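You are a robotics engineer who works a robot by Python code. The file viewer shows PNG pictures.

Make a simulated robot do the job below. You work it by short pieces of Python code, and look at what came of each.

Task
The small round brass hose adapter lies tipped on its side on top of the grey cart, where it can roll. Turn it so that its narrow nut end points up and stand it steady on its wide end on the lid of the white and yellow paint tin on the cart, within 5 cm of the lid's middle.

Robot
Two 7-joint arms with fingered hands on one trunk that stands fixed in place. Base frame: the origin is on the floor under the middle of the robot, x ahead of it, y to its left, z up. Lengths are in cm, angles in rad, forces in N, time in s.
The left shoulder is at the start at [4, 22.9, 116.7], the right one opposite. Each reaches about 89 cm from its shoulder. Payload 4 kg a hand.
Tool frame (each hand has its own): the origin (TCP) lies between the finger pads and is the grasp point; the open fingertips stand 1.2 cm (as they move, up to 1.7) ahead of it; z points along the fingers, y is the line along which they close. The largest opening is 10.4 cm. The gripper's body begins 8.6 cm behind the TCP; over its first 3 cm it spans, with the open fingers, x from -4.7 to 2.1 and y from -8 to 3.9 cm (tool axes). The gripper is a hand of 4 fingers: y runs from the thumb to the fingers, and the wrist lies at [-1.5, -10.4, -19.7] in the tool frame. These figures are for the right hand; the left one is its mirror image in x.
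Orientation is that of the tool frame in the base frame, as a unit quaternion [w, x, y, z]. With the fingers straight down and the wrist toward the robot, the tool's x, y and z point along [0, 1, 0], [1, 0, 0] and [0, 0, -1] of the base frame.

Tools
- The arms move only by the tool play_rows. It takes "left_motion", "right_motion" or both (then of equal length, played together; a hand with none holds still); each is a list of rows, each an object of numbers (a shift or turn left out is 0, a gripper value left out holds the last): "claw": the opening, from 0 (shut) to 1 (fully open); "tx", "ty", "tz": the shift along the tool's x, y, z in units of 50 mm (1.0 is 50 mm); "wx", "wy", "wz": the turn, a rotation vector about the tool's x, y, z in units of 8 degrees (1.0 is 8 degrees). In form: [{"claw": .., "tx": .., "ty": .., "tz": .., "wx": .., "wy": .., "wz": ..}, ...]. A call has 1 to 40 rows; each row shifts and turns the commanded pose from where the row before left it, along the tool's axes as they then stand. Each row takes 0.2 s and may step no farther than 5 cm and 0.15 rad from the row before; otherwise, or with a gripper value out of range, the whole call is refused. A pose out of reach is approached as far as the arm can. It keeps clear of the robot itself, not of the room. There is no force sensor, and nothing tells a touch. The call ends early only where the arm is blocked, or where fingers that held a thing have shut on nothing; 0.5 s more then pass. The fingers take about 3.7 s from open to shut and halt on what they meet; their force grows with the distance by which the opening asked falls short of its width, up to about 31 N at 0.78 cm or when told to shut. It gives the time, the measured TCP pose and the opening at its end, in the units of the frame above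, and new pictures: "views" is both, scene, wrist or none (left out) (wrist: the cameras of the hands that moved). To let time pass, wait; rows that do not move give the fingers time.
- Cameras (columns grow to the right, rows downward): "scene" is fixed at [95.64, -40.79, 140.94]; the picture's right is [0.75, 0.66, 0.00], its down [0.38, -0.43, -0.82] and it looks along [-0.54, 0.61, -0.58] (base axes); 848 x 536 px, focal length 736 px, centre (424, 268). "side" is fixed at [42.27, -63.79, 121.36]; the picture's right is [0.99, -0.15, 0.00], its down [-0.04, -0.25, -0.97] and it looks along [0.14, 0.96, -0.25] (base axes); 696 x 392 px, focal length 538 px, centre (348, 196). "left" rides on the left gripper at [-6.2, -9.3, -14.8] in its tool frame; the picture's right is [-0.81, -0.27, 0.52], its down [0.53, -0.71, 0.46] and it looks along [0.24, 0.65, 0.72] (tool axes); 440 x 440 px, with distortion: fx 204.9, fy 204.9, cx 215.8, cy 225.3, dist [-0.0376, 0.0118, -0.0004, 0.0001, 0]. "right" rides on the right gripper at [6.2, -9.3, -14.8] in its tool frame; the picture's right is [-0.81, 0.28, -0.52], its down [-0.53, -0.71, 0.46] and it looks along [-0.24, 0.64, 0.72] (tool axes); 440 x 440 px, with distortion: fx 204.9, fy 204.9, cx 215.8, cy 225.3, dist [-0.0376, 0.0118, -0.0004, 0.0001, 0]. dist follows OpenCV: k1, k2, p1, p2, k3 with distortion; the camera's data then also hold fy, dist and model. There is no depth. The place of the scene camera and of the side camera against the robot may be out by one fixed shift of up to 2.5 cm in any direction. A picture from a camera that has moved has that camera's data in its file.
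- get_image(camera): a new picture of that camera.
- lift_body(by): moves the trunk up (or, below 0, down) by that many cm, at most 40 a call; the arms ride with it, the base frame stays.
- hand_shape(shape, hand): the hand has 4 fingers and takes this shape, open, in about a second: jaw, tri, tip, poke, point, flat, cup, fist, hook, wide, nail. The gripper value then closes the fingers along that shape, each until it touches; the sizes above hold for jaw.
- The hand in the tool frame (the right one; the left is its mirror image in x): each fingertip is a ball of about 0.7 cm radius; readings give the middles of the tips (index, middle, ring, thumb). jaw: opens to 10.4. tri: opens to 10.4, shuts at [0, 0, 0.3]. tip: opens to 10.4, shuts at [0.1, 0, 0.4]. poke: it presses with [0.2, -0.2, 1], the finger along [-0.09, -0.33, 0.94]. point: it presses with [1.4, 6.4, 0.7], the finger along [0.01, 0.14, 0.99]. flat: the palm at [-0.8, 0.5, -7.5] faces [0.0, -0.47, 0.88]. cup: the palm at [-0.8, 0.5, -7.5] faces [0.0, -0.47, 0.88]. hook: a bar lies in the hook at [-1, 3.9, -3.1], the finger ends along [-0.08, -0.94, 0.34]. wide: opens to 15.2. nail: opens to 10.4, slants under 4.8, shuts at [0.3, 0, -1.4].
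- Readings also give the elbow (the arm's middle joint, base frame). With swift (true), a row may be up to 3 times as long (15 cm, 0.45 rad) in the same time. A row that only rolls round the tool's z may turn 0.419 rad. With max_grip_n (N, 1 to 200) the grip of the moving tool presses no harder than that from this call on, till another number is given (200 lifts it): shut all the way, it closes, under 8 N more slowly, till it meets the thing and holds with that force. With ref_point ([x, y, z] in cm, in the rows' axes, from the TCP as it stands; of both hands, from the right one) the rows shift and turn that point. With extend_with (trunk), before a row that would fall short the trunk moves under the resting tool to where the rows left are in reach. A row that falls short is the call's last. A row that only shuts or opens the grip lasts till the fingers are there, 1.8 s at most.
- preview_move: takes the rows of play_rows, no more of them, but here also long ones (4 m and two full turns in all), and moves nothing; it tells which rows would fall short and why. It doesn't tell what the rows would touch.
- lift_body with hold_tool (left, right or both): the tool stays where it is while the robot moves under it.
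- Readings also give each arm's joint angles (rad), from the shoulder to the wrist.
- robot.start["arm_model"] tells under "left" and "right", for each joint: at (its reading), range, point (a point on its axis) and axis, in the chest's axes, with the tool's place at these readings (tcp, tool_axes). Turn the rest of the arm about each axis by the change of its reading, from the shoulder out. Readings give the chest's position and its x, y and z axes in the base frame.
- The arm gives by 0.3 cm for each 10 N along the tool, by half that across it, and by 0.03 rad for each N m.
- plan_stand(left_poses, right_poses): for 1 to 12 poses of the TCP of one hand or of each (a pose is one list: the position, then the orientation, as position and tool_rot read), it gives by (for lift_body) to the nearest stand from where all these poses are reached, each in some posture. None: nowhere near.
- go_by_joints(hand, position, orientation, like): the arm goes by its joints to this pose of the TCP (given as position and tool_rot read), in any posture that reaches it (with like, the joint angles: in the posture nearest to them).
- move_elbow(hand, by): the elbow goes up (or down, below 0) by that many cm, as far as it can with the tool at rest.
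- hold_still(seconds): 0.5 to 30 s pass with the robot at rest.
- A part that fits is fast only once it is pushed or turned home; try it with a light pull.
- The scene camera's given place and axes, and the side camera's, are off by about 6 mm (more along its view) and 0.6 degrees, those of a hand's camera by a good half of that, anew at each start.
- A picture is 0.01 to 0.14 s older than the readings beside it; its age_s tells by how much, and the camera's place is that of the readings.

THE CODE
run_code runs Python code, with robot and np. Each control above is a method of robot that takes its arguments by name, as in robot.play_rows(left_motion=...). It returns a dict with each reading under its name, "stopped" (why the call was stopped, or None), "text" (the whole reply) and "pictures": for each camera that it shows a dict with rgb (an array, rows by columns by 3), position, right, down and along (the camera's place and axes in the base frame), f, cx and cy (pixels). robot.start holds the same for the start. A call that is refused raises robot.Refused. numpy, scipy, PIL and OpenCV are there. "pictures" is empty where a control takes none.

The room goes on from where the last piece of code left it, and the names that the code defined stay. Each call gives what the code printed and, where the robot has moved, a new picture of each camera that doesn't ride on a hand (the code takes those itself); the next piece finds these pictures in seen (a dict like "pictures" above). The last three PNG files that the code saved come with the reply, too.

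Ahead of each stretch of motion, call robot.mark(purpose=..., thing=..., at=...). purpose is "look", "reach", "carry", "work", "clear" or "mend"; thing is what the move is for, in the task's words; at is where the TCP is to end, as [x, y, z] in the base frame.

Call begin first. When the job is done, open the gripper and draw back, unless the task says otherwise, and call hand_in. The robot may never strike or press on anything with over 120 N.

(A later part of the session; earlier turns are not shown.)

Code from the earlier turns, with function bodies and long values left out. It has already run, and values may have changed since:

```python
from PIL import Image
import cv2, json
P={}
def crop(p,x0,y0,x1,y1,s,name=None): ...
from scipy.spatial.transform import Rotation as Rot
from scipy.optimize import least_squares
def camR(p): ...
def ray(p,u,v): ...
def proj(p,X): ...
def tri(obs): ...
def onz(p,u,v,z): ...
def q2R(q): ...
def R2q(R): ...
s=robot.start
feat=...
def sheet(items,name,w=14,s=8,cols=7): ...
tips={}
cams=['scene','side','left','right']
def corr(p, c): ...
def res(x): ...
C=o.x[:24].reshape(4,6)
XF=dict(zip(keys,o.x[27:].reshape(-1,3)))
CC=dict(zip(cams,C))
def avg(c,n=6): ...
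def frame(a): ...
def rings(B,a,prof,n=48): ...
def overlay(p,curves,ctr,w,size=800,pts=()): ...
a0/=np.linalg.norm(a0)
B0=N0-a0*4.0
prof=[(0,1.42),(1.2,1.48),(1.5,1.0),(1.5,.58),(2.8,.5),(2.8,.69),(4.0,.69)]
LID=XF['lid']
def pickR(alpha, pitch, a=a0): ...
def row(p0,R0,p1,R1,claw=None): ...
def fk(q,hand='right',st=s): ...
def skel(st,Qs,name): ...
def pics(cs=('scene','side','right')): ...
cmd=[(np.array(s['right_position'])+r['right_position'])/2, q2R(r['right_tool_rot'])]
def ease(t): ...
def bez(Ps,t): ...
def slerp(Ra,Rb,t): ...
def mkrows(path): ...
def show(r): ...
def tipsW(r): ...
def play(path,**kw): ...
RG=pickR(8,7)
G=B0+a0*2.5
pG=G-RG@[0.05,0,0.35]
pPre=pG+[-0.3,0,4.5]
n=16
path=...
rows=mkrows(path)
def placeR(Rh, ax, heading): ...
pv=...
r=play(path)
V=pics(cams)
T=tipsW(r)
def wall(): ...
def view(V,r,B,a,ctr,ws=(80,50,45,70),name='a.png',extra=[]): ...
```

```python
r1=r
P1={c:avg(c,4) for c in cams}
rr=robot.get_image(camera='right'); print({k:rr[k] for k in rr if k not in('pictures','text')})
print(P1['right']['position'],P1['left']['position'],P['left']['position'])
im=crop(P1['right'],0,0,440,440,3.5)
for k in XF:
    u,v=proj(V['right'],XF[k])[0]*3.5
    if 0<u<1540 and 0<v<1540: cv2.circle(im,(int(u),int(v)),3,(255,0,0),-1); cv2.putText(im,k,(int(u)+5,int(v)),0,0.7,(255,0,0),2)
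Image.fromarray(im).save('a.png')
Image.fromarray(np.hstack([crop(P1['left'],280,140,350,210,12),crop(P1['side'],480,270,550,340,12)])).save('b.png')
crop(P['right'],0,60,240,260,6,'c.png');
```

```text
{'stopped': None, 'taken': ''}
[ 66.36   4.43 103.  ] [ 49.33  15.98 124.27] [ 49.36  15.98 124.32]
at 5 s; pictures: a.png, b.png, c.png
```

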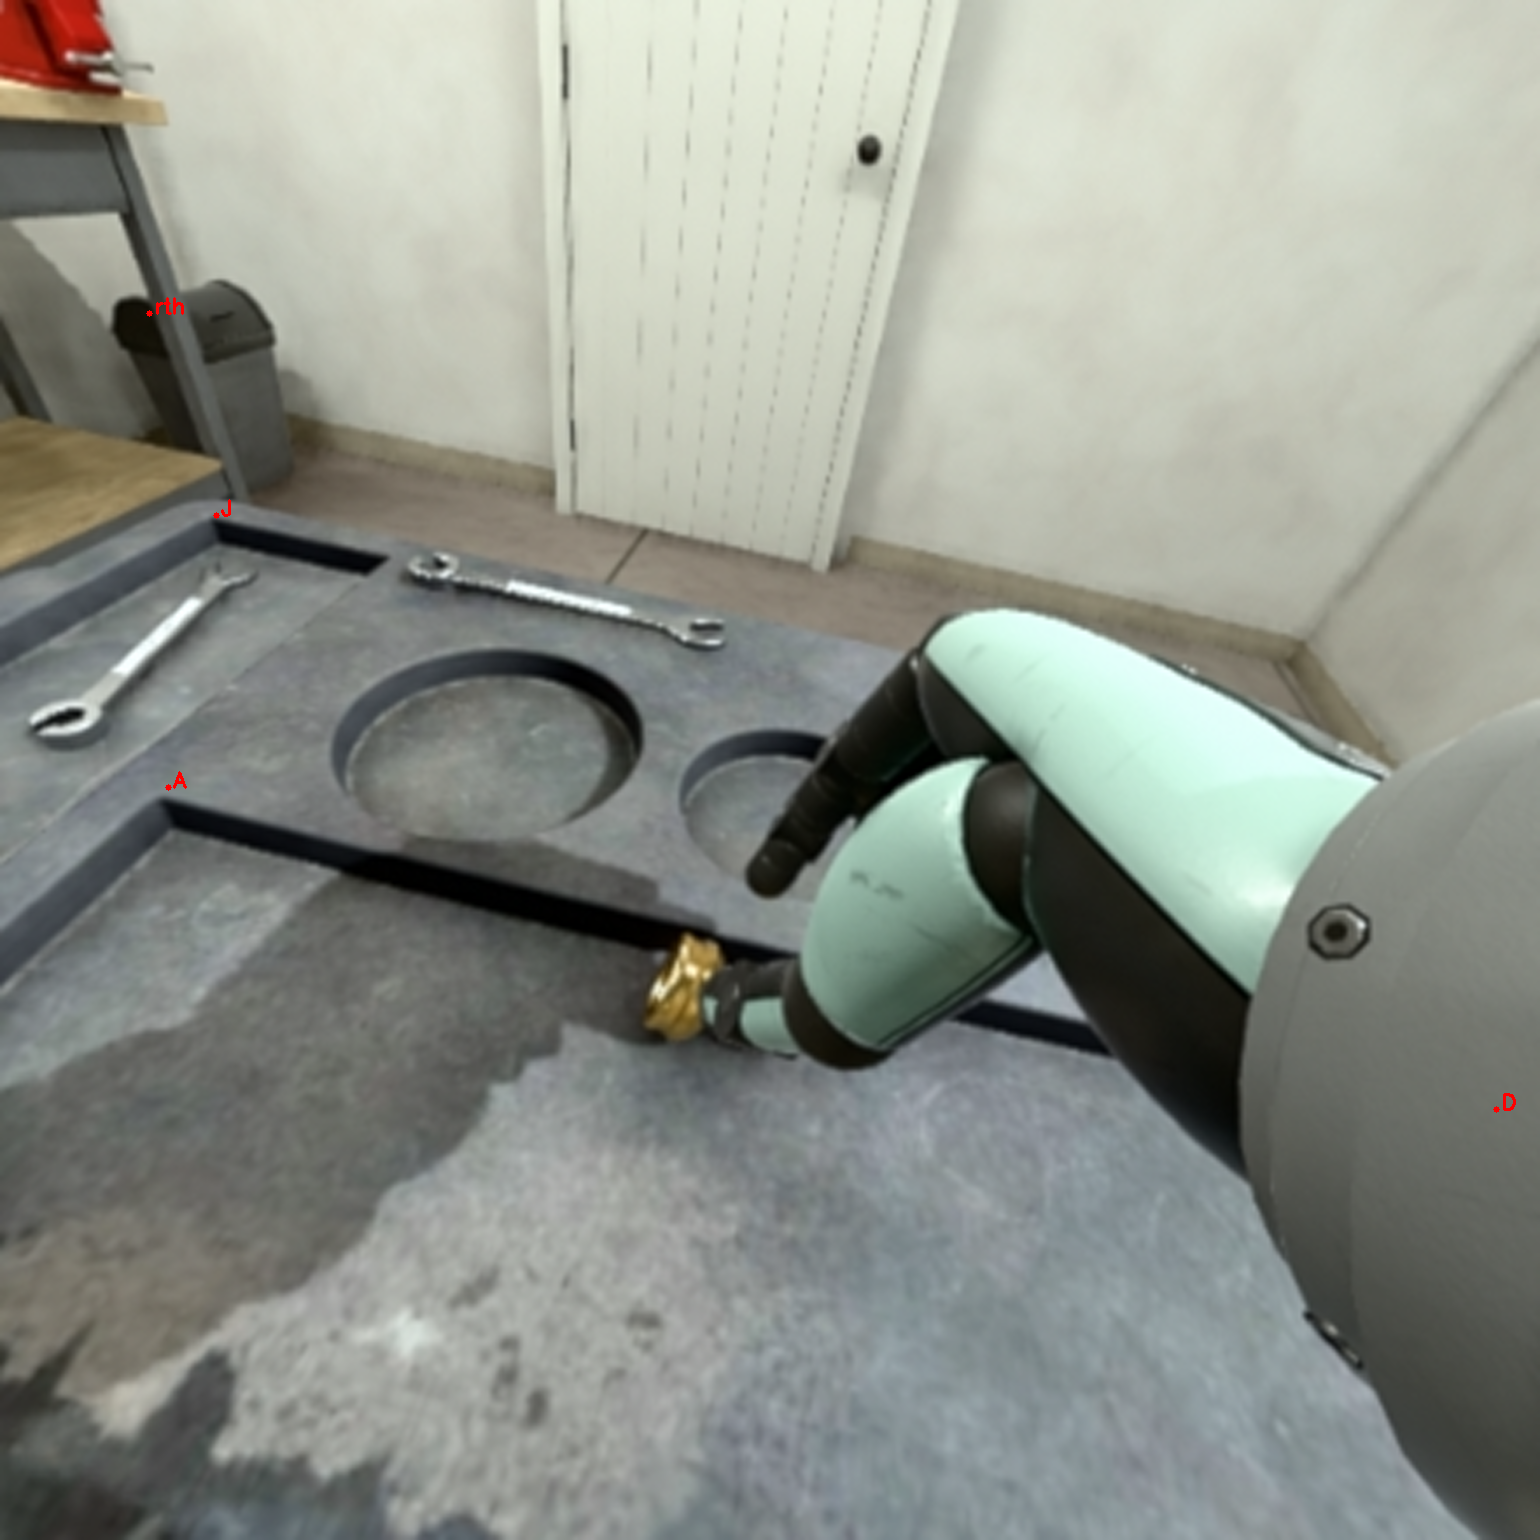

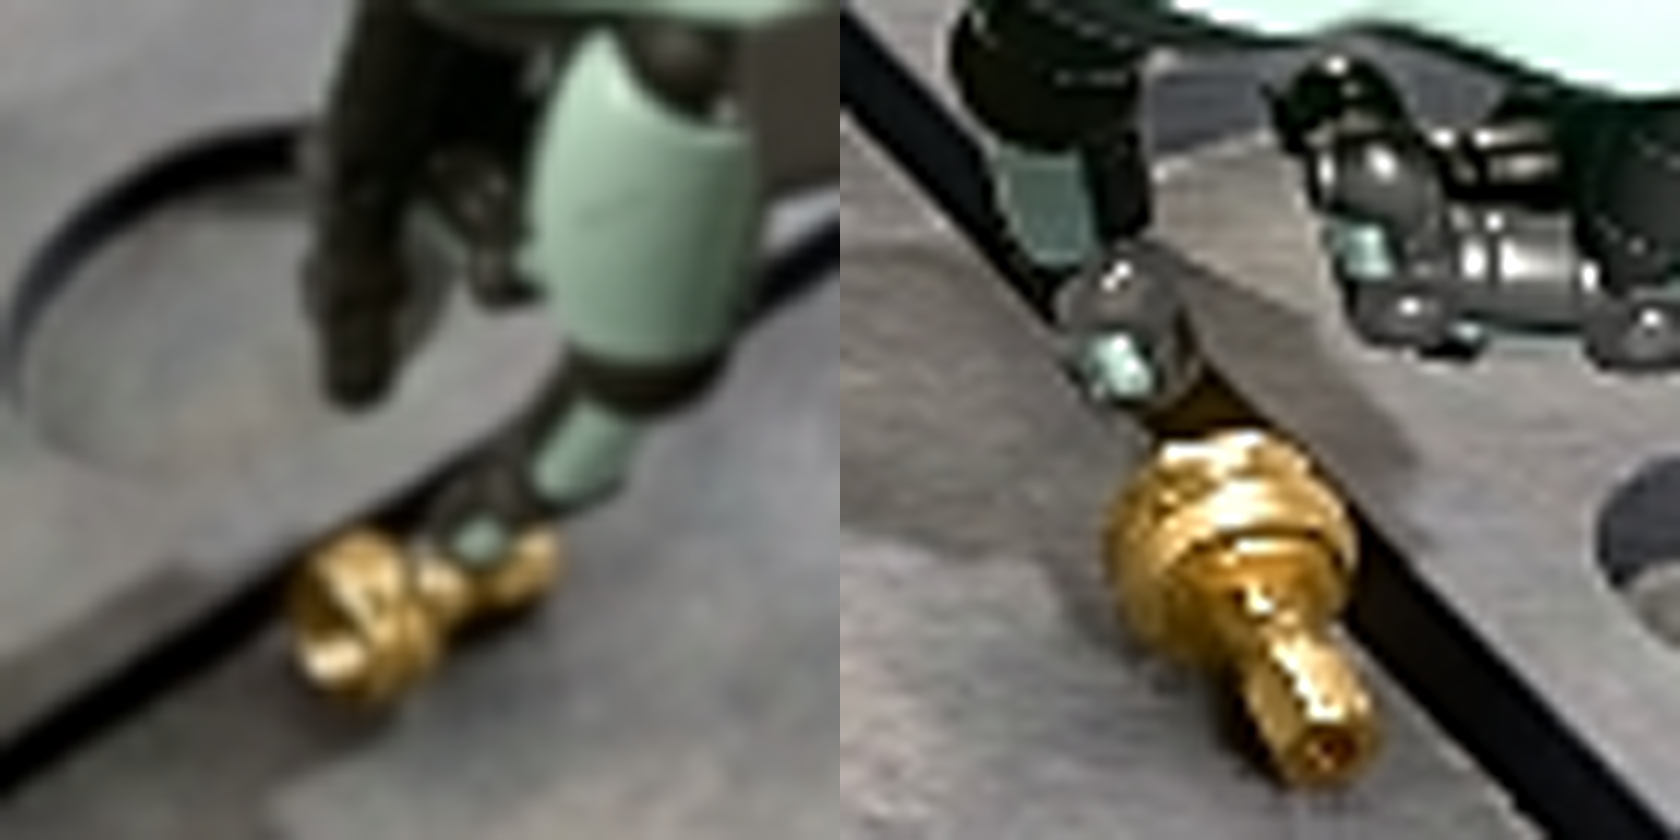

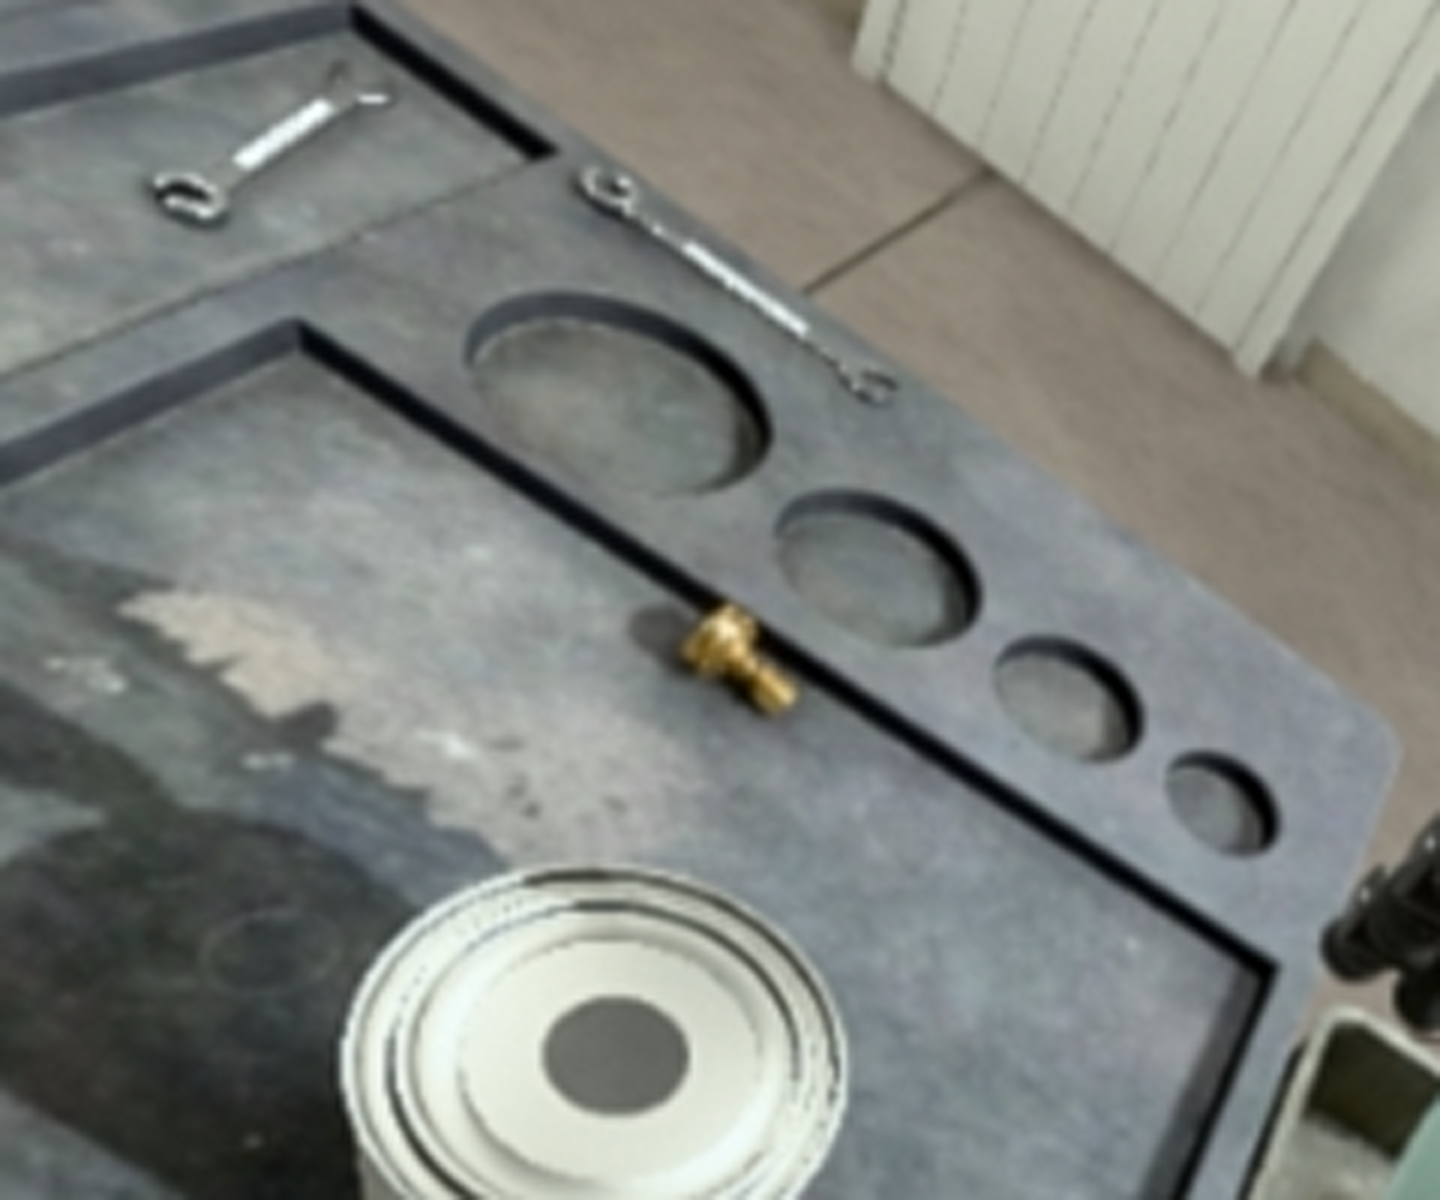

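```python
F2={k:dict(v) for k,v in feat.items()}
def add(k,**o): F2.setdefault(k,{}).update(o)
add('A',r1=(46,228)); add('J',r1=(61.4,148.6)); add('J2',r1=(111.1,159.4),right=(92.8,85.3))
add('W',r1=(117.1,380.6),right=(75.8,184)); add('M',r1=(184.3,377.7),right=(102.2,194.3)); add('N',r1=(153.1,402.3),right=(88.3,194.7))
add('knob',r1=(248.3,42.9),right=(257,13.5),left=(151.7,38)); add('door',r1=(236.6,163.1),right=(209.2,123),left=(222.3,126))
add('F',right=(44,218.3))
add('wide',scene=(623.5,482),side=(512.7,316.7),left=(310.7,192.1),right=(120,167),r1=(195,282))
add('ind1',r1=(219.7,250),left=(309.75,171.5)); add('mid1',side=(521.9,278.9)); add('ring1',side=(524.8,284.6)); add('th1',side=(504,299.3))
VW={'scene':(P['scene'],0,None),'side':(P['side'],1,None),'left':(P['left'],2,0),'right':(P['right'],3,1),'r1':(P1['right'],3,2)}
TP={k:(v,0 if k[0]=='l' else 1) for k,v in tips.items()}
for n,t in zip(['ind1','mid1','ring1','th1'],tipsW(r1)): TP[n]=(t,2)
PO=[np.array(s['left_position']),np.array(s['right_position']),np.array(r1['right_position'])]
def BA():
    keys=list(F2); npz=len(PO)
    X0=np.array([TP[k][0] if k in TP else tri([(corr(VW[c][0],C[VW[c][1]]),*uv) for c,uv in F2[k].items()])[0] for k in keys])
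    def views(x):
        Cc=x[:24].reshape(4,6); E=x[27:27+6*npz].reshape(-1,6); Qv={}
        for n,(p,ci,ei) in VW.items():
            q=corr(p,Cc[ci])
            if ei is not None:
                Re=Rot.from_rotvec(E[ei,3:]).as_matrix(); q['position']=PO[ei]+Re@(q['position']-PO[ei])+E[ei,:3]
                for k in ['right','down','along']: q[k]=Re@q[k]
            Qv[n]=q
        return Qv,Cc,E
    def res(x):
        Qv,Cc,E=views(x); sh=x[24:27]; X=x[27+6*npz:].reshape(-1,3); r=[]
        for k,Xk in zip(keys,X):
            for c,uv in F2[k].items(): r+=list((proj(Qv[c],Xk)[0]-uv)/((1.5 if c=='scene' else 0.8) if k in TP else 0.5))
            if k in TP: r+=list((Xk-TP[k][0]-E[TP[k][1],:3])/0.07)
        for i,c in enumerate(cams):
            if i<2: r+=list((Cc[i,:3]-camR(P[c])@sh)/np.array([.35,.35,.6]))+list(Cc[i,3:]/0.007)
            else: r+=list(Cc[i,:3]/np.array([.2,.2,.35]))+list(Cc[i,3:]/0.005)
        r+=list(sh/1.5); r+=list((E/np.array([.08]*3+[.002]*3)).ravel())
        for g in (list('ABCDHIJ')+['J2'],list('EFWMN')):
            z=np.array([X[keys.index(k),2] for k in g]); r+=list((z-z.mean())/0.03)
        return np.array(r)
    o=least_squares(res,np.r_[C.ravel(),np.zeros(3+6*npz),X0.ravel()],x_scale='jac')
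    Qv,Cc,E=views(o.x); print('cost',o.cost,len(o.fun)-len(o.x)); print(Cc); print(E)
    return Qv,Cc,E,dict(zip(keys,o.x[27+6*npz:].reshape(-1,3)))
Qv,C2,E2,X2=BA()
for k in X2: print(k,X2[k],X2[k]-TP[k][0] if k in TP else '')
print('nut end',tri([(Qv['scene'],603.5,509),(Qv['side'],520.3,332.3)]))
print(np.array(r1['right_position'])+q2R(r1['right_tool_rot'])@[6.2,-9.3,-14.8],P1['right']['position'])
```

```text
cost 18.934506819542552 85
[[-1.428 -0.581  0.676 -0.002  0.     0.002]
 [-0.619 -0.665 -0.764  0.002 -0.007  0.002]
 [ 0.008 -0.016 -0.072 -0.002 -0.005  0.002]
 [ 0.051 -0.188 -0.131 -0.001  0.007 -0.003]]
[[-0.037 -0.025  0.001 -0.001  0.    -0.   ]
 [-0.026  0.01  -0.034 -0.001  0.001  0.   ]
 [ 0.066  0.017  0.032  0.002 -0.     0.   ]]
A [80.087 24.633 83.895] 
B [46.499 24.821 83.904] 
C [ 46.417 -20.876  83.912] 
D [ 79.891 -20.892  83.904] 
E [ 51.612 -15.586  82.371] 
F [58.971  8.633 82.358] 
G [51.305 31.928 82.479] 
H [46.361 37.004 83.912] 
lid [56.459 -3.199 93.904] 
I [46.386 26.895 83.905] 
J [97.907 36.603 83.91 ] 
rth [ 46.443 -15.101 109.39 ] [-0.027  0.009 -0.021]
rring [ 58.237 -17.854 109.587] [ 0.017  0.016 -0.015]
rmid [ 58.177 -16.198 109.08 ] [-0.003  0.022 -0.05 ]
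rind [ 58.067 -14.43  109.26 ] [ 0.006  0.05  -0.037]
lth [ 52.698  22.246 109.213] [-0.052 -0.037 -0.003]
lind [ 64.481  21.646 109.126] [-0.05  -0.03   0.003]
J2 [97.863 26.79  83.906] 
W [68.541  9.734 82.369] 
M [69.841  4.579 82.367] 
N [67.846  6.464 82.37 ] 
knob [278.835  16.697 102.357] 
door [289.311   4.805  -2.562] 
wide [77.88   5.795 83.916] 
ind1 [79.467  4.109 88.126] [0.036 0.008 0.004]
mid1 [76.478  1.322 92.04 ] [0.059 0.027 0.046]
ring1 [76.025 -0.483 92.125] [0.05  0.011 0.001]
th1 [75.602  4.378 87.672] [0.046 0.015 0.009]
nut end (array([77.709,  2.632, 82.94 ]), [array([-0. , -0.7]), array([0.3, 0.4])])
[ 66.441   4.288 103.151] [ 66.36   4.43 103.  ]
at 5 s; pictures: none, as the robot has not moved
```

```python
CC=dict(zip(cams,C2)); C=C2; LID=X2['lid']
N0=np.array([77.71,2.63,82.96]); B0=N0-a0*4.0; G=B0+a0*2.55
def wall(): return [np.array([[80.0+(y-4)*0.0043,y,z] for y in np.linspace(-3,12,8)]) for z in (82.37,83.9)]
cmd[0]=np.array(r1['right_position'])+E2[2,:3]
pG=G-RG@[0.05,0,0.42]+[-0.22,0,0]
pA=pG-RG[:,2]*1.4
n=5
path=[(bez([cmd[0],pG-RG[:,2]*2.2+[0,0.2,0.3],pA],ease(i/n)),RG,0.16) for i in range(1,n+1)]
robot.mark(purpose='reach',thing='brass hose adapter',at=pG.round(1).tolist())
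r=play(path); print(tipsW(r),G,pG)
V=pics(cams); view(V,r,B0,a0,G+[0,0,1],ws=(80,40,30,45),extra=wall())
```

```text
stopped None
clock 6.7
right_position [77.35, 3.13, 84.7]
right_tool_rot [-0.107, 0.71, 0.668, 0.197]
right_width 1.49
right_fingertips [[0.0, 1.51, 0.37], [-0.91, -0.4, -4.64], [-2.49, -0.67, -5.56], [0.0, -1.59, 0.31]]
right_joint angles [1.328, 0.103, -1.592, 0.801, -2.204, 0.583, -1.915]
right_elbow [37.59, -23.58, 108.29]
chest position [1.52, 0.07, 116.63]
err [ 0.048 -0.086 -0.3  ] [0.028 0.306 0.14 ]
[[78.896  3.155 84.535]
 [76.292  0.415 88.445]
 [75.851 -1.375 88.575]
 [75.818  3.394 84.244]] [77.782  4.014 83.385] [77.501  3.795 83.741]
at 7 s; pictures: scene, side, a.png
```

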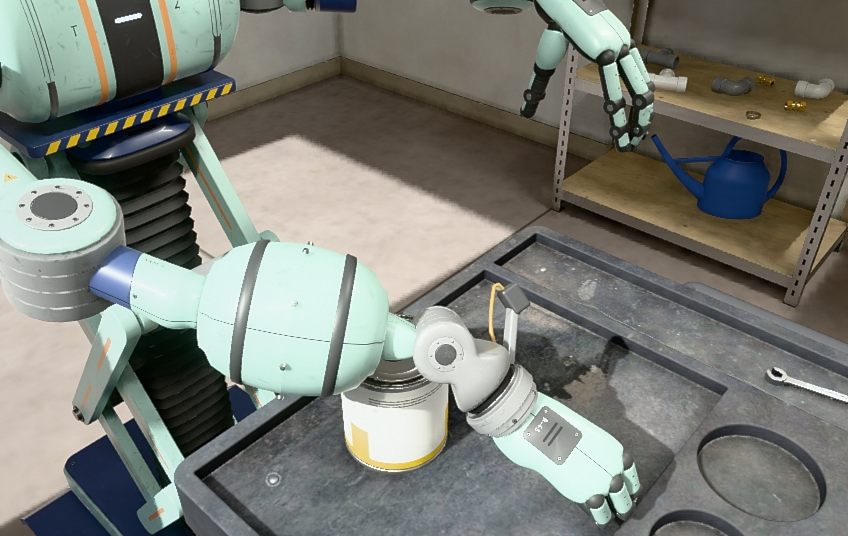

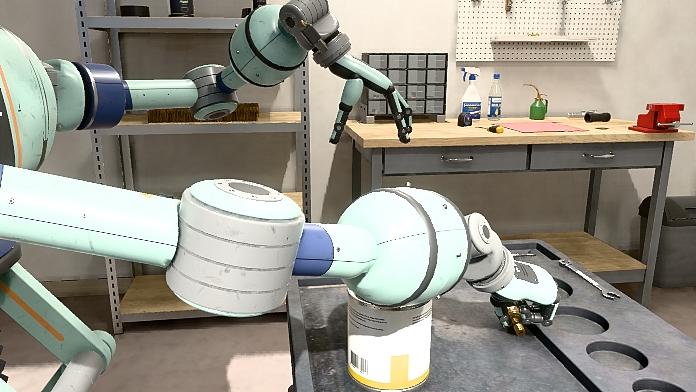

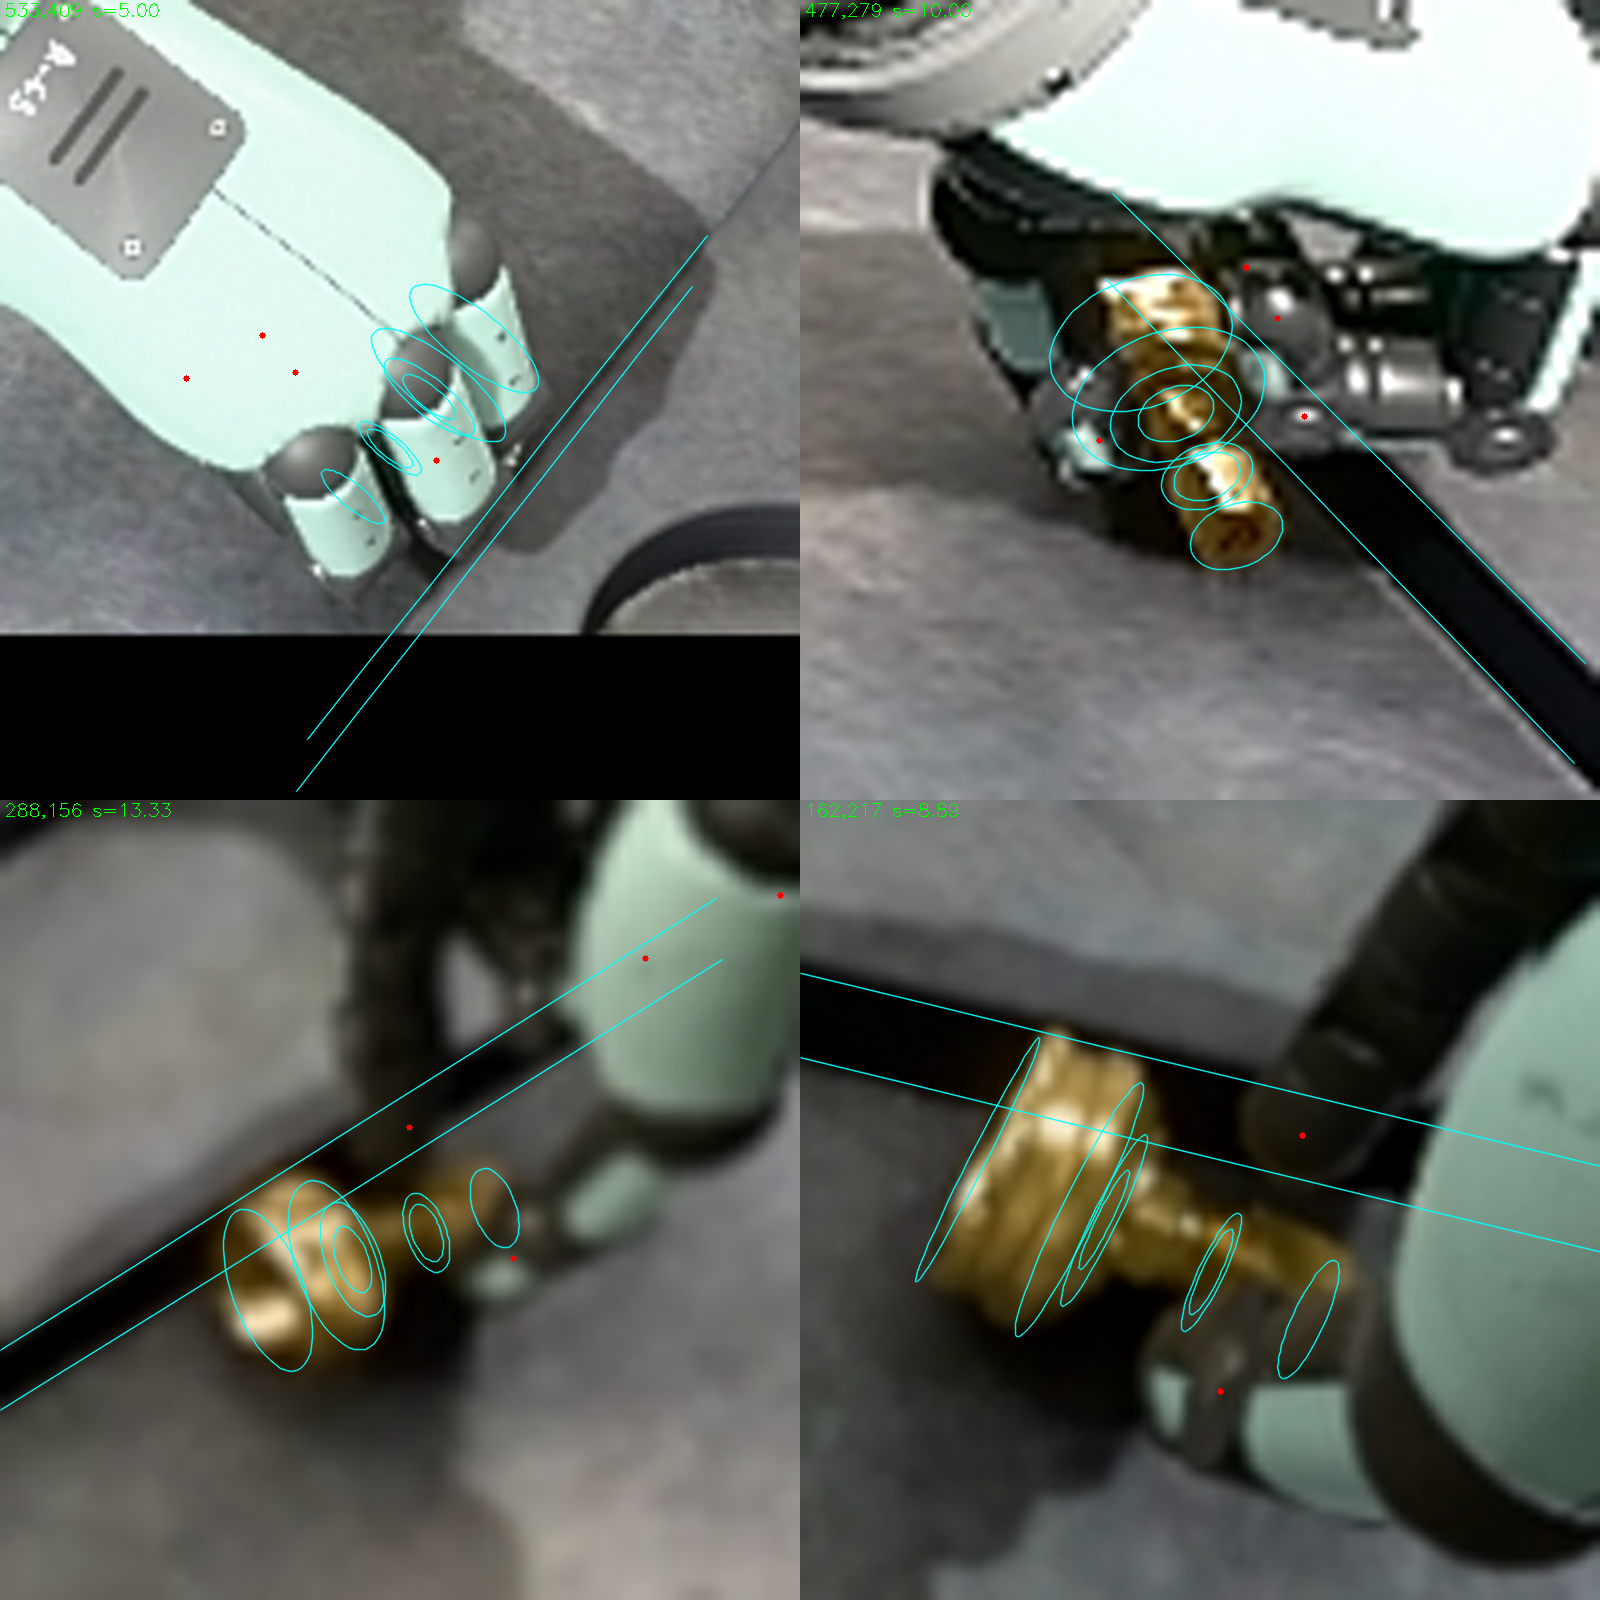

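```python
r2=r; P2={c:avg(c,4) for c in cams}; q2=corr(P2['right'],CC['right'])
def track(pa,uv,X,pb,w=12):
    # warp patch from pa to pb through the horizontal plane at X (far points: same direction) and match
    ub=proj(pb,X)[0]; sc=4; g=(np.arange(2*w*sc)+.5)/sc-w
    U,Vv=np.meshgrid(ub[0]+g,ub[1]+g)
    K=np.array([[pb['f'],0,pb['cx']],[0,pb['f'],pb['cy']],[0,0,1]])
    xy=cv2.undistortPoints(np.stack([U,Vv],-1).reshape(-1,1,2),K,np.array(pb['dist'])).reshape(-1,2)
    d=np.c_[xy,np.ones(len(xy))]@camR(pb); nrm=np.array([0,0,1.]) if X[0]<150 else np.array([1.,0,0])
    W=pb['position']+d*(((X-pb['position'])@nrm)/(d@nrm))[:,None]
    ua=proj(pa,W)+(np.array(uv)-proj(pa,X)[0])-.5
    ga=cv2.cvtColor(pa['rgb'],cv2.COLOR_RGB2GRAY); gb=cv2.cvtColor(pb['rgb'],cv2.COLOR_RGB2GRAY)
    Ta=cv2.remap(ga,ua[:,0].reshape(U.shape).astype('f4'),ua[:,1].reshape(U.shape).astype('f4'),cv2.INTER_CUBIC)
    Tb=cv2.remap(gb,(U-.5).astype('f4'),(Vv-.5).astype('f4'),cv2.INTER_CUBIC)
    m=cv2.matchTemplate(Tb,Ta[16:-16,16:-16],cv2.TM_CCOEFF_NORMED); _,mx,_,l=cv2.minMaxLoc(m)
    return ub+(np.array(l)-16)/sc,mx
for k in ['A','J','J2','W','M','N','knob','door']:
    uv,mx=track(Qv['r1'],F2[k]['r1'],X2[k],q2); print(k,uv,uv-proj(q2,X2[k])[0],round(mx,2))
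    if mx>0.85: add(k,r2=tuple(uv))
add('wide',r2=(162+(1043-800)/8.89,217+(1185-800)/8.89)); add('ind2',r2=(162+502/8.89,217+322/8.89))
VW['r2']=(P2['right'],3,3); PO.append(np.array(r2['right_position'])); TP['ind2']=(tipsW(r2)[0],3)
Qv,C3,E3,X3=BA()
for k in ['A','W','lid','wide','ind1','ind2']: print(k,X3[k])
print('nut end',tri([(Qv['scene'],603.5,509),(Qv['side'],520.3,332.3)]))
print(PO[2]+E3[2,:3],PO[3]+E3[3,:3],cmd[0])
im=crop(P2['right'],165,225,245,305,12); Image.fromarray((255*(im/255.)**0.5).astype('u1')).save('a.png')
```

```text
A [ 25.984 202.462] [ 0.5 -0.5] 1.0
J [ 50.855 128.438] [1.25 0.  ] 0.9
J2 [102.91  139.146] [ 0.75 -0.75] 0.96
W [ 96.002 365.787] [ 1.   -0.75] 1.0
M [174.733 363.47 ] [ 1.25 -0.75] 0.99
N [137.012 390.903] [ 1.  -0.5] 1.0
knob [248.39   37.067] [0.  0.5] 1.0
door [236.542 159.98 ] [ 0.5  -0.25] 0.94
cost 21.768248743980024 105
[[-1.431 -0.57   0.689 -0.002  0.     0.001]
 [-0.635 -0.684 -0.795  0.002 -0.008  0.001]
 [ 0.017 -0.014 -0.071 -0.002 -0.005  0.002]
 [ 0.052 -0.151 -0.119 -0.001  0.007 -0.004]]
[[-0.039 -0.029 -0.004 -0.001  0.    -0.   ]
 [-0.021  0.006 -0.026 -0.001  0.001 -0.   ]
 [ 0.084 -0.014  0.046  0.002 -0.    -0.   ]
 [-0.022  0.038 -0.017  0.    -0.     0.001]]
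A [80.077 24.581 83.911]
W [68.544  9.699 82.381]
lid [56.454 -3.223 93.913]
wide [77.863  5.754 83.917]
ind1 [79.472  4.074 88.129]
ind2 [78.911  3.203 84.548]
nut end (array([77.698,  2.587, 82.955]), [array([-0. , -0.6]), array([0.3, 0.3])])
[77.564  3.996 88.296] [77.328  3.168 84.683] [77.302  3.216 85.   ]
at 7 s; pictures: a.png
```

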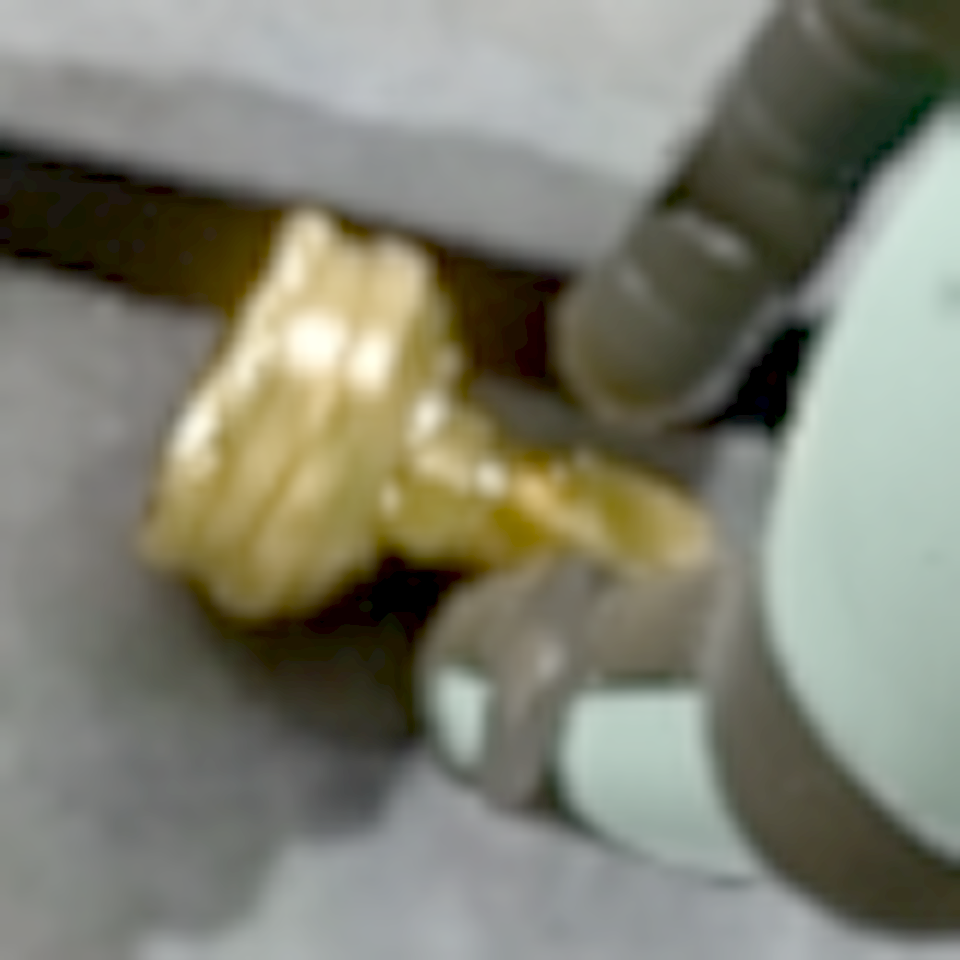

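```python
CC=dict(zip(cams,C3)); C=C3; LID=X3['lid']
N0=np.array([77.70,2.58,82.96]); B0=N0-a0*4.0; G=B0+a0*2.52
cmd[0]=PO[3]+E3[3,:3]
pG=cmd[0]+[0.26,0.67,-0.97]
path=[(cmd[0]+[0.17,0.22,-0.33],RG,None),(cmd[0]+[0.24,0.5,-0.73],RG,None),(pG,RG,None)]
r=play(path); print(tipsW(r),G,tipsW(r)[[0,3]].mean(0))
V=pics(cams); view(V,r,B0,a0,G+[0,0,1],ws=(80,40,30,45),extra=wall())
```

```text
stopped None
clock 7.6
right_position [77.3, 3.95, 83.78]
right_tool_rot [-0.107, 0.71, 0.668, 0.197]
right_width 1.53
right_fingertips [[0.0, 1.51, 0.37], [-0.91, -0.4, -4.64], [-2.49, -0.67, -5.56], [0.06, -1.66, 0.29]]
right_joint angles [1.314, 0.066, -1.593, 0.74, -2.192, 0.559, -1.936]
right_elbow [37.48, -22.26, 108.01]
chest position [1.52, 0.06, 116.63]
err [-0.288  0.112  0.067] [0.028 0.306 0.14 ]
[[78.846  3.975 83.615]
 [76.242  1.235 87.525]
 [75.801 -0.555 87.655]
 [75.698  4.266 83.36 ]] [77.774  3.993 83.394] [77.272  4.12  83.487]
at 8 s; pictures: scene, side, a.png
```

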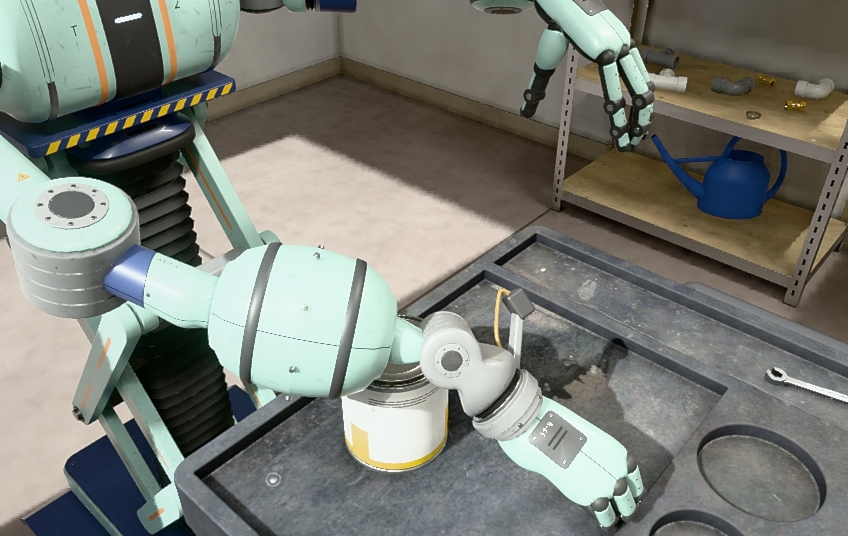

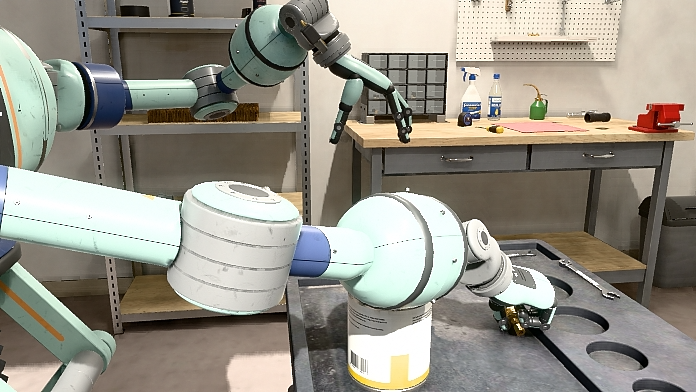

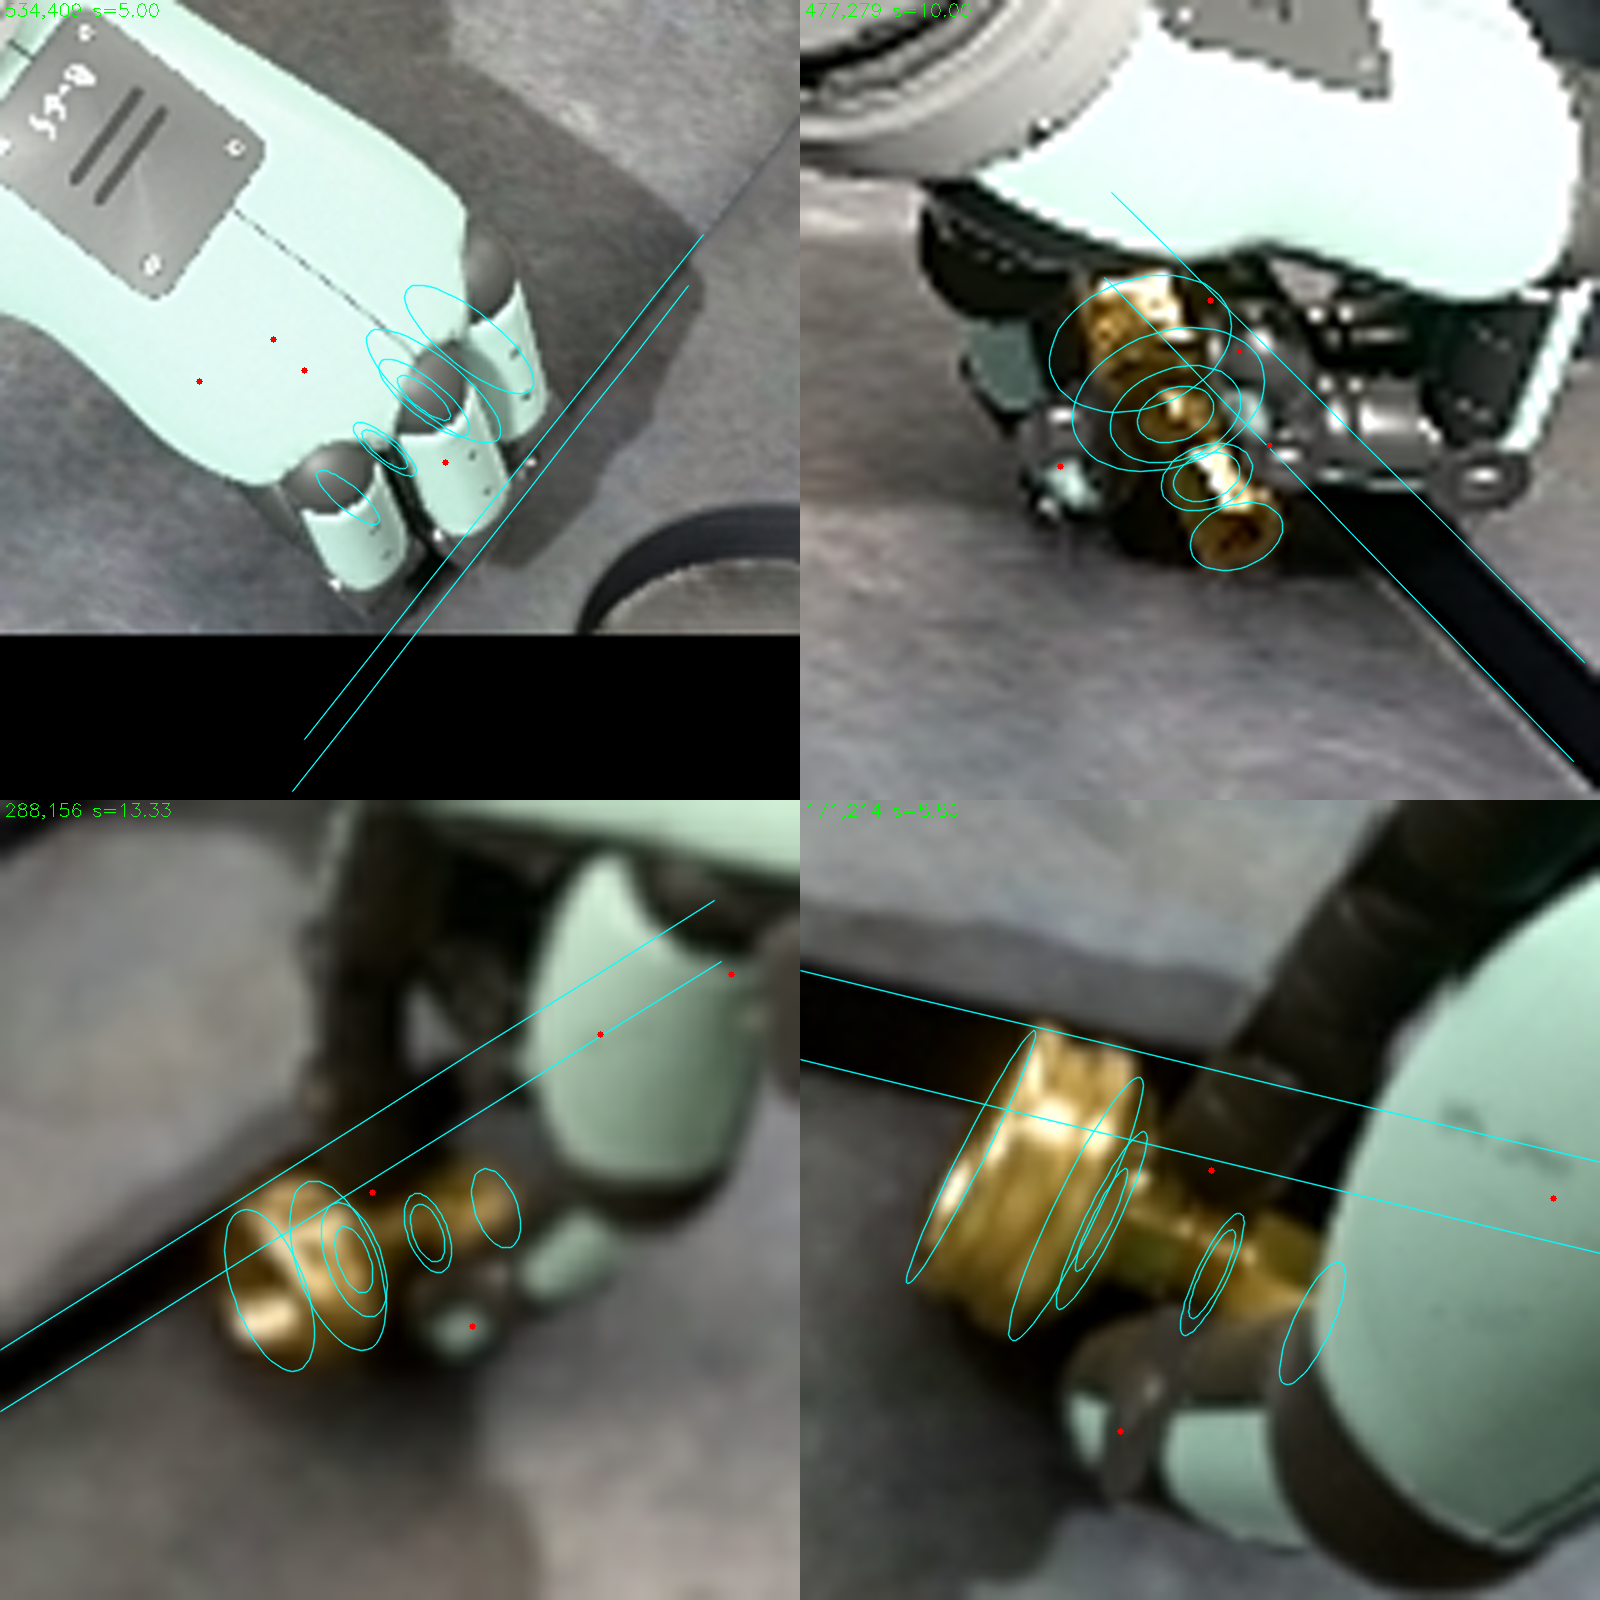

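```python
r3=r; p3=corr(avg('right',4),CC['right'])
def locate(p):
    ob=[]
    for k in ['A','J2','W','M','N','knob','door']:
        uv,mx=track(Qv['r2'],F2[k]['r2'],X3[k],p)
        if mx>0.85: ob.append((X3[k],uv))
    o=least_squares(lambda c: np.r_[np.concatenate([proj(corr(p,c),X)[0]-uv for X,uv in ob])/0.3,c[:3]/0.3,c[3:]/0.002],np.zeros(6))
    return corr(p,o.x)
p3c=locate(p3); d=p3c['position']-Qv['r2']['position']; print(d, PO[3]+E3[3,:3]+d, X3['ind2']+d)
```

```text
[ 0.15   0.679 -0.974] [77.478  3.847 83.709] [79.06   3.882 83.574]
at 8 s; pictures: none, as the robot has not moved
```

```python
cmd[0]=PO[3]+E3[3,:3]+d
pG=cmd[0]+[0.24,0,-0.04]
r=play([(pG,RG,0.0),(pG,RG,0.0),(pG,RG,0.0)],max_grip_n=7.5); print(tipsW(r))
V=pics(cams); view(V,r,B0,a0,G+[0,0,1],ws=(80,40,30,45),extra=wall())
```

```text
stopped None
clock 8.7
right_position [77.71, 3.83, 83.77]
right_tool_rot [-0.107, 0.71, 0.668, 0.197]
right_width 0.9
right_fingertips [[0.15, 1.14, 0.41], [-0.9, -0.4, -4.96], [-2.41, -0.65, -5.84], [-0.01, -1.07, 0.21]]
right_joint angles [1.312, 0.051, -1.59, 0.709, -2.169, 0.55, -1.965]
right_elbow [37.21, -21.73, 107.79]
chest position [1.53, 0.07, 116.63]
err [-0.008 -0.017  0.101] [0.028 0.306 0.14 ]
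[[78.899  4.039 83.591]
 [76.608  0.991 87.807]
 [76.195 -0.721 87.933]
 [76.679  3.999 83.458]]
at 9 s; pictures: scene, side, a.png
```

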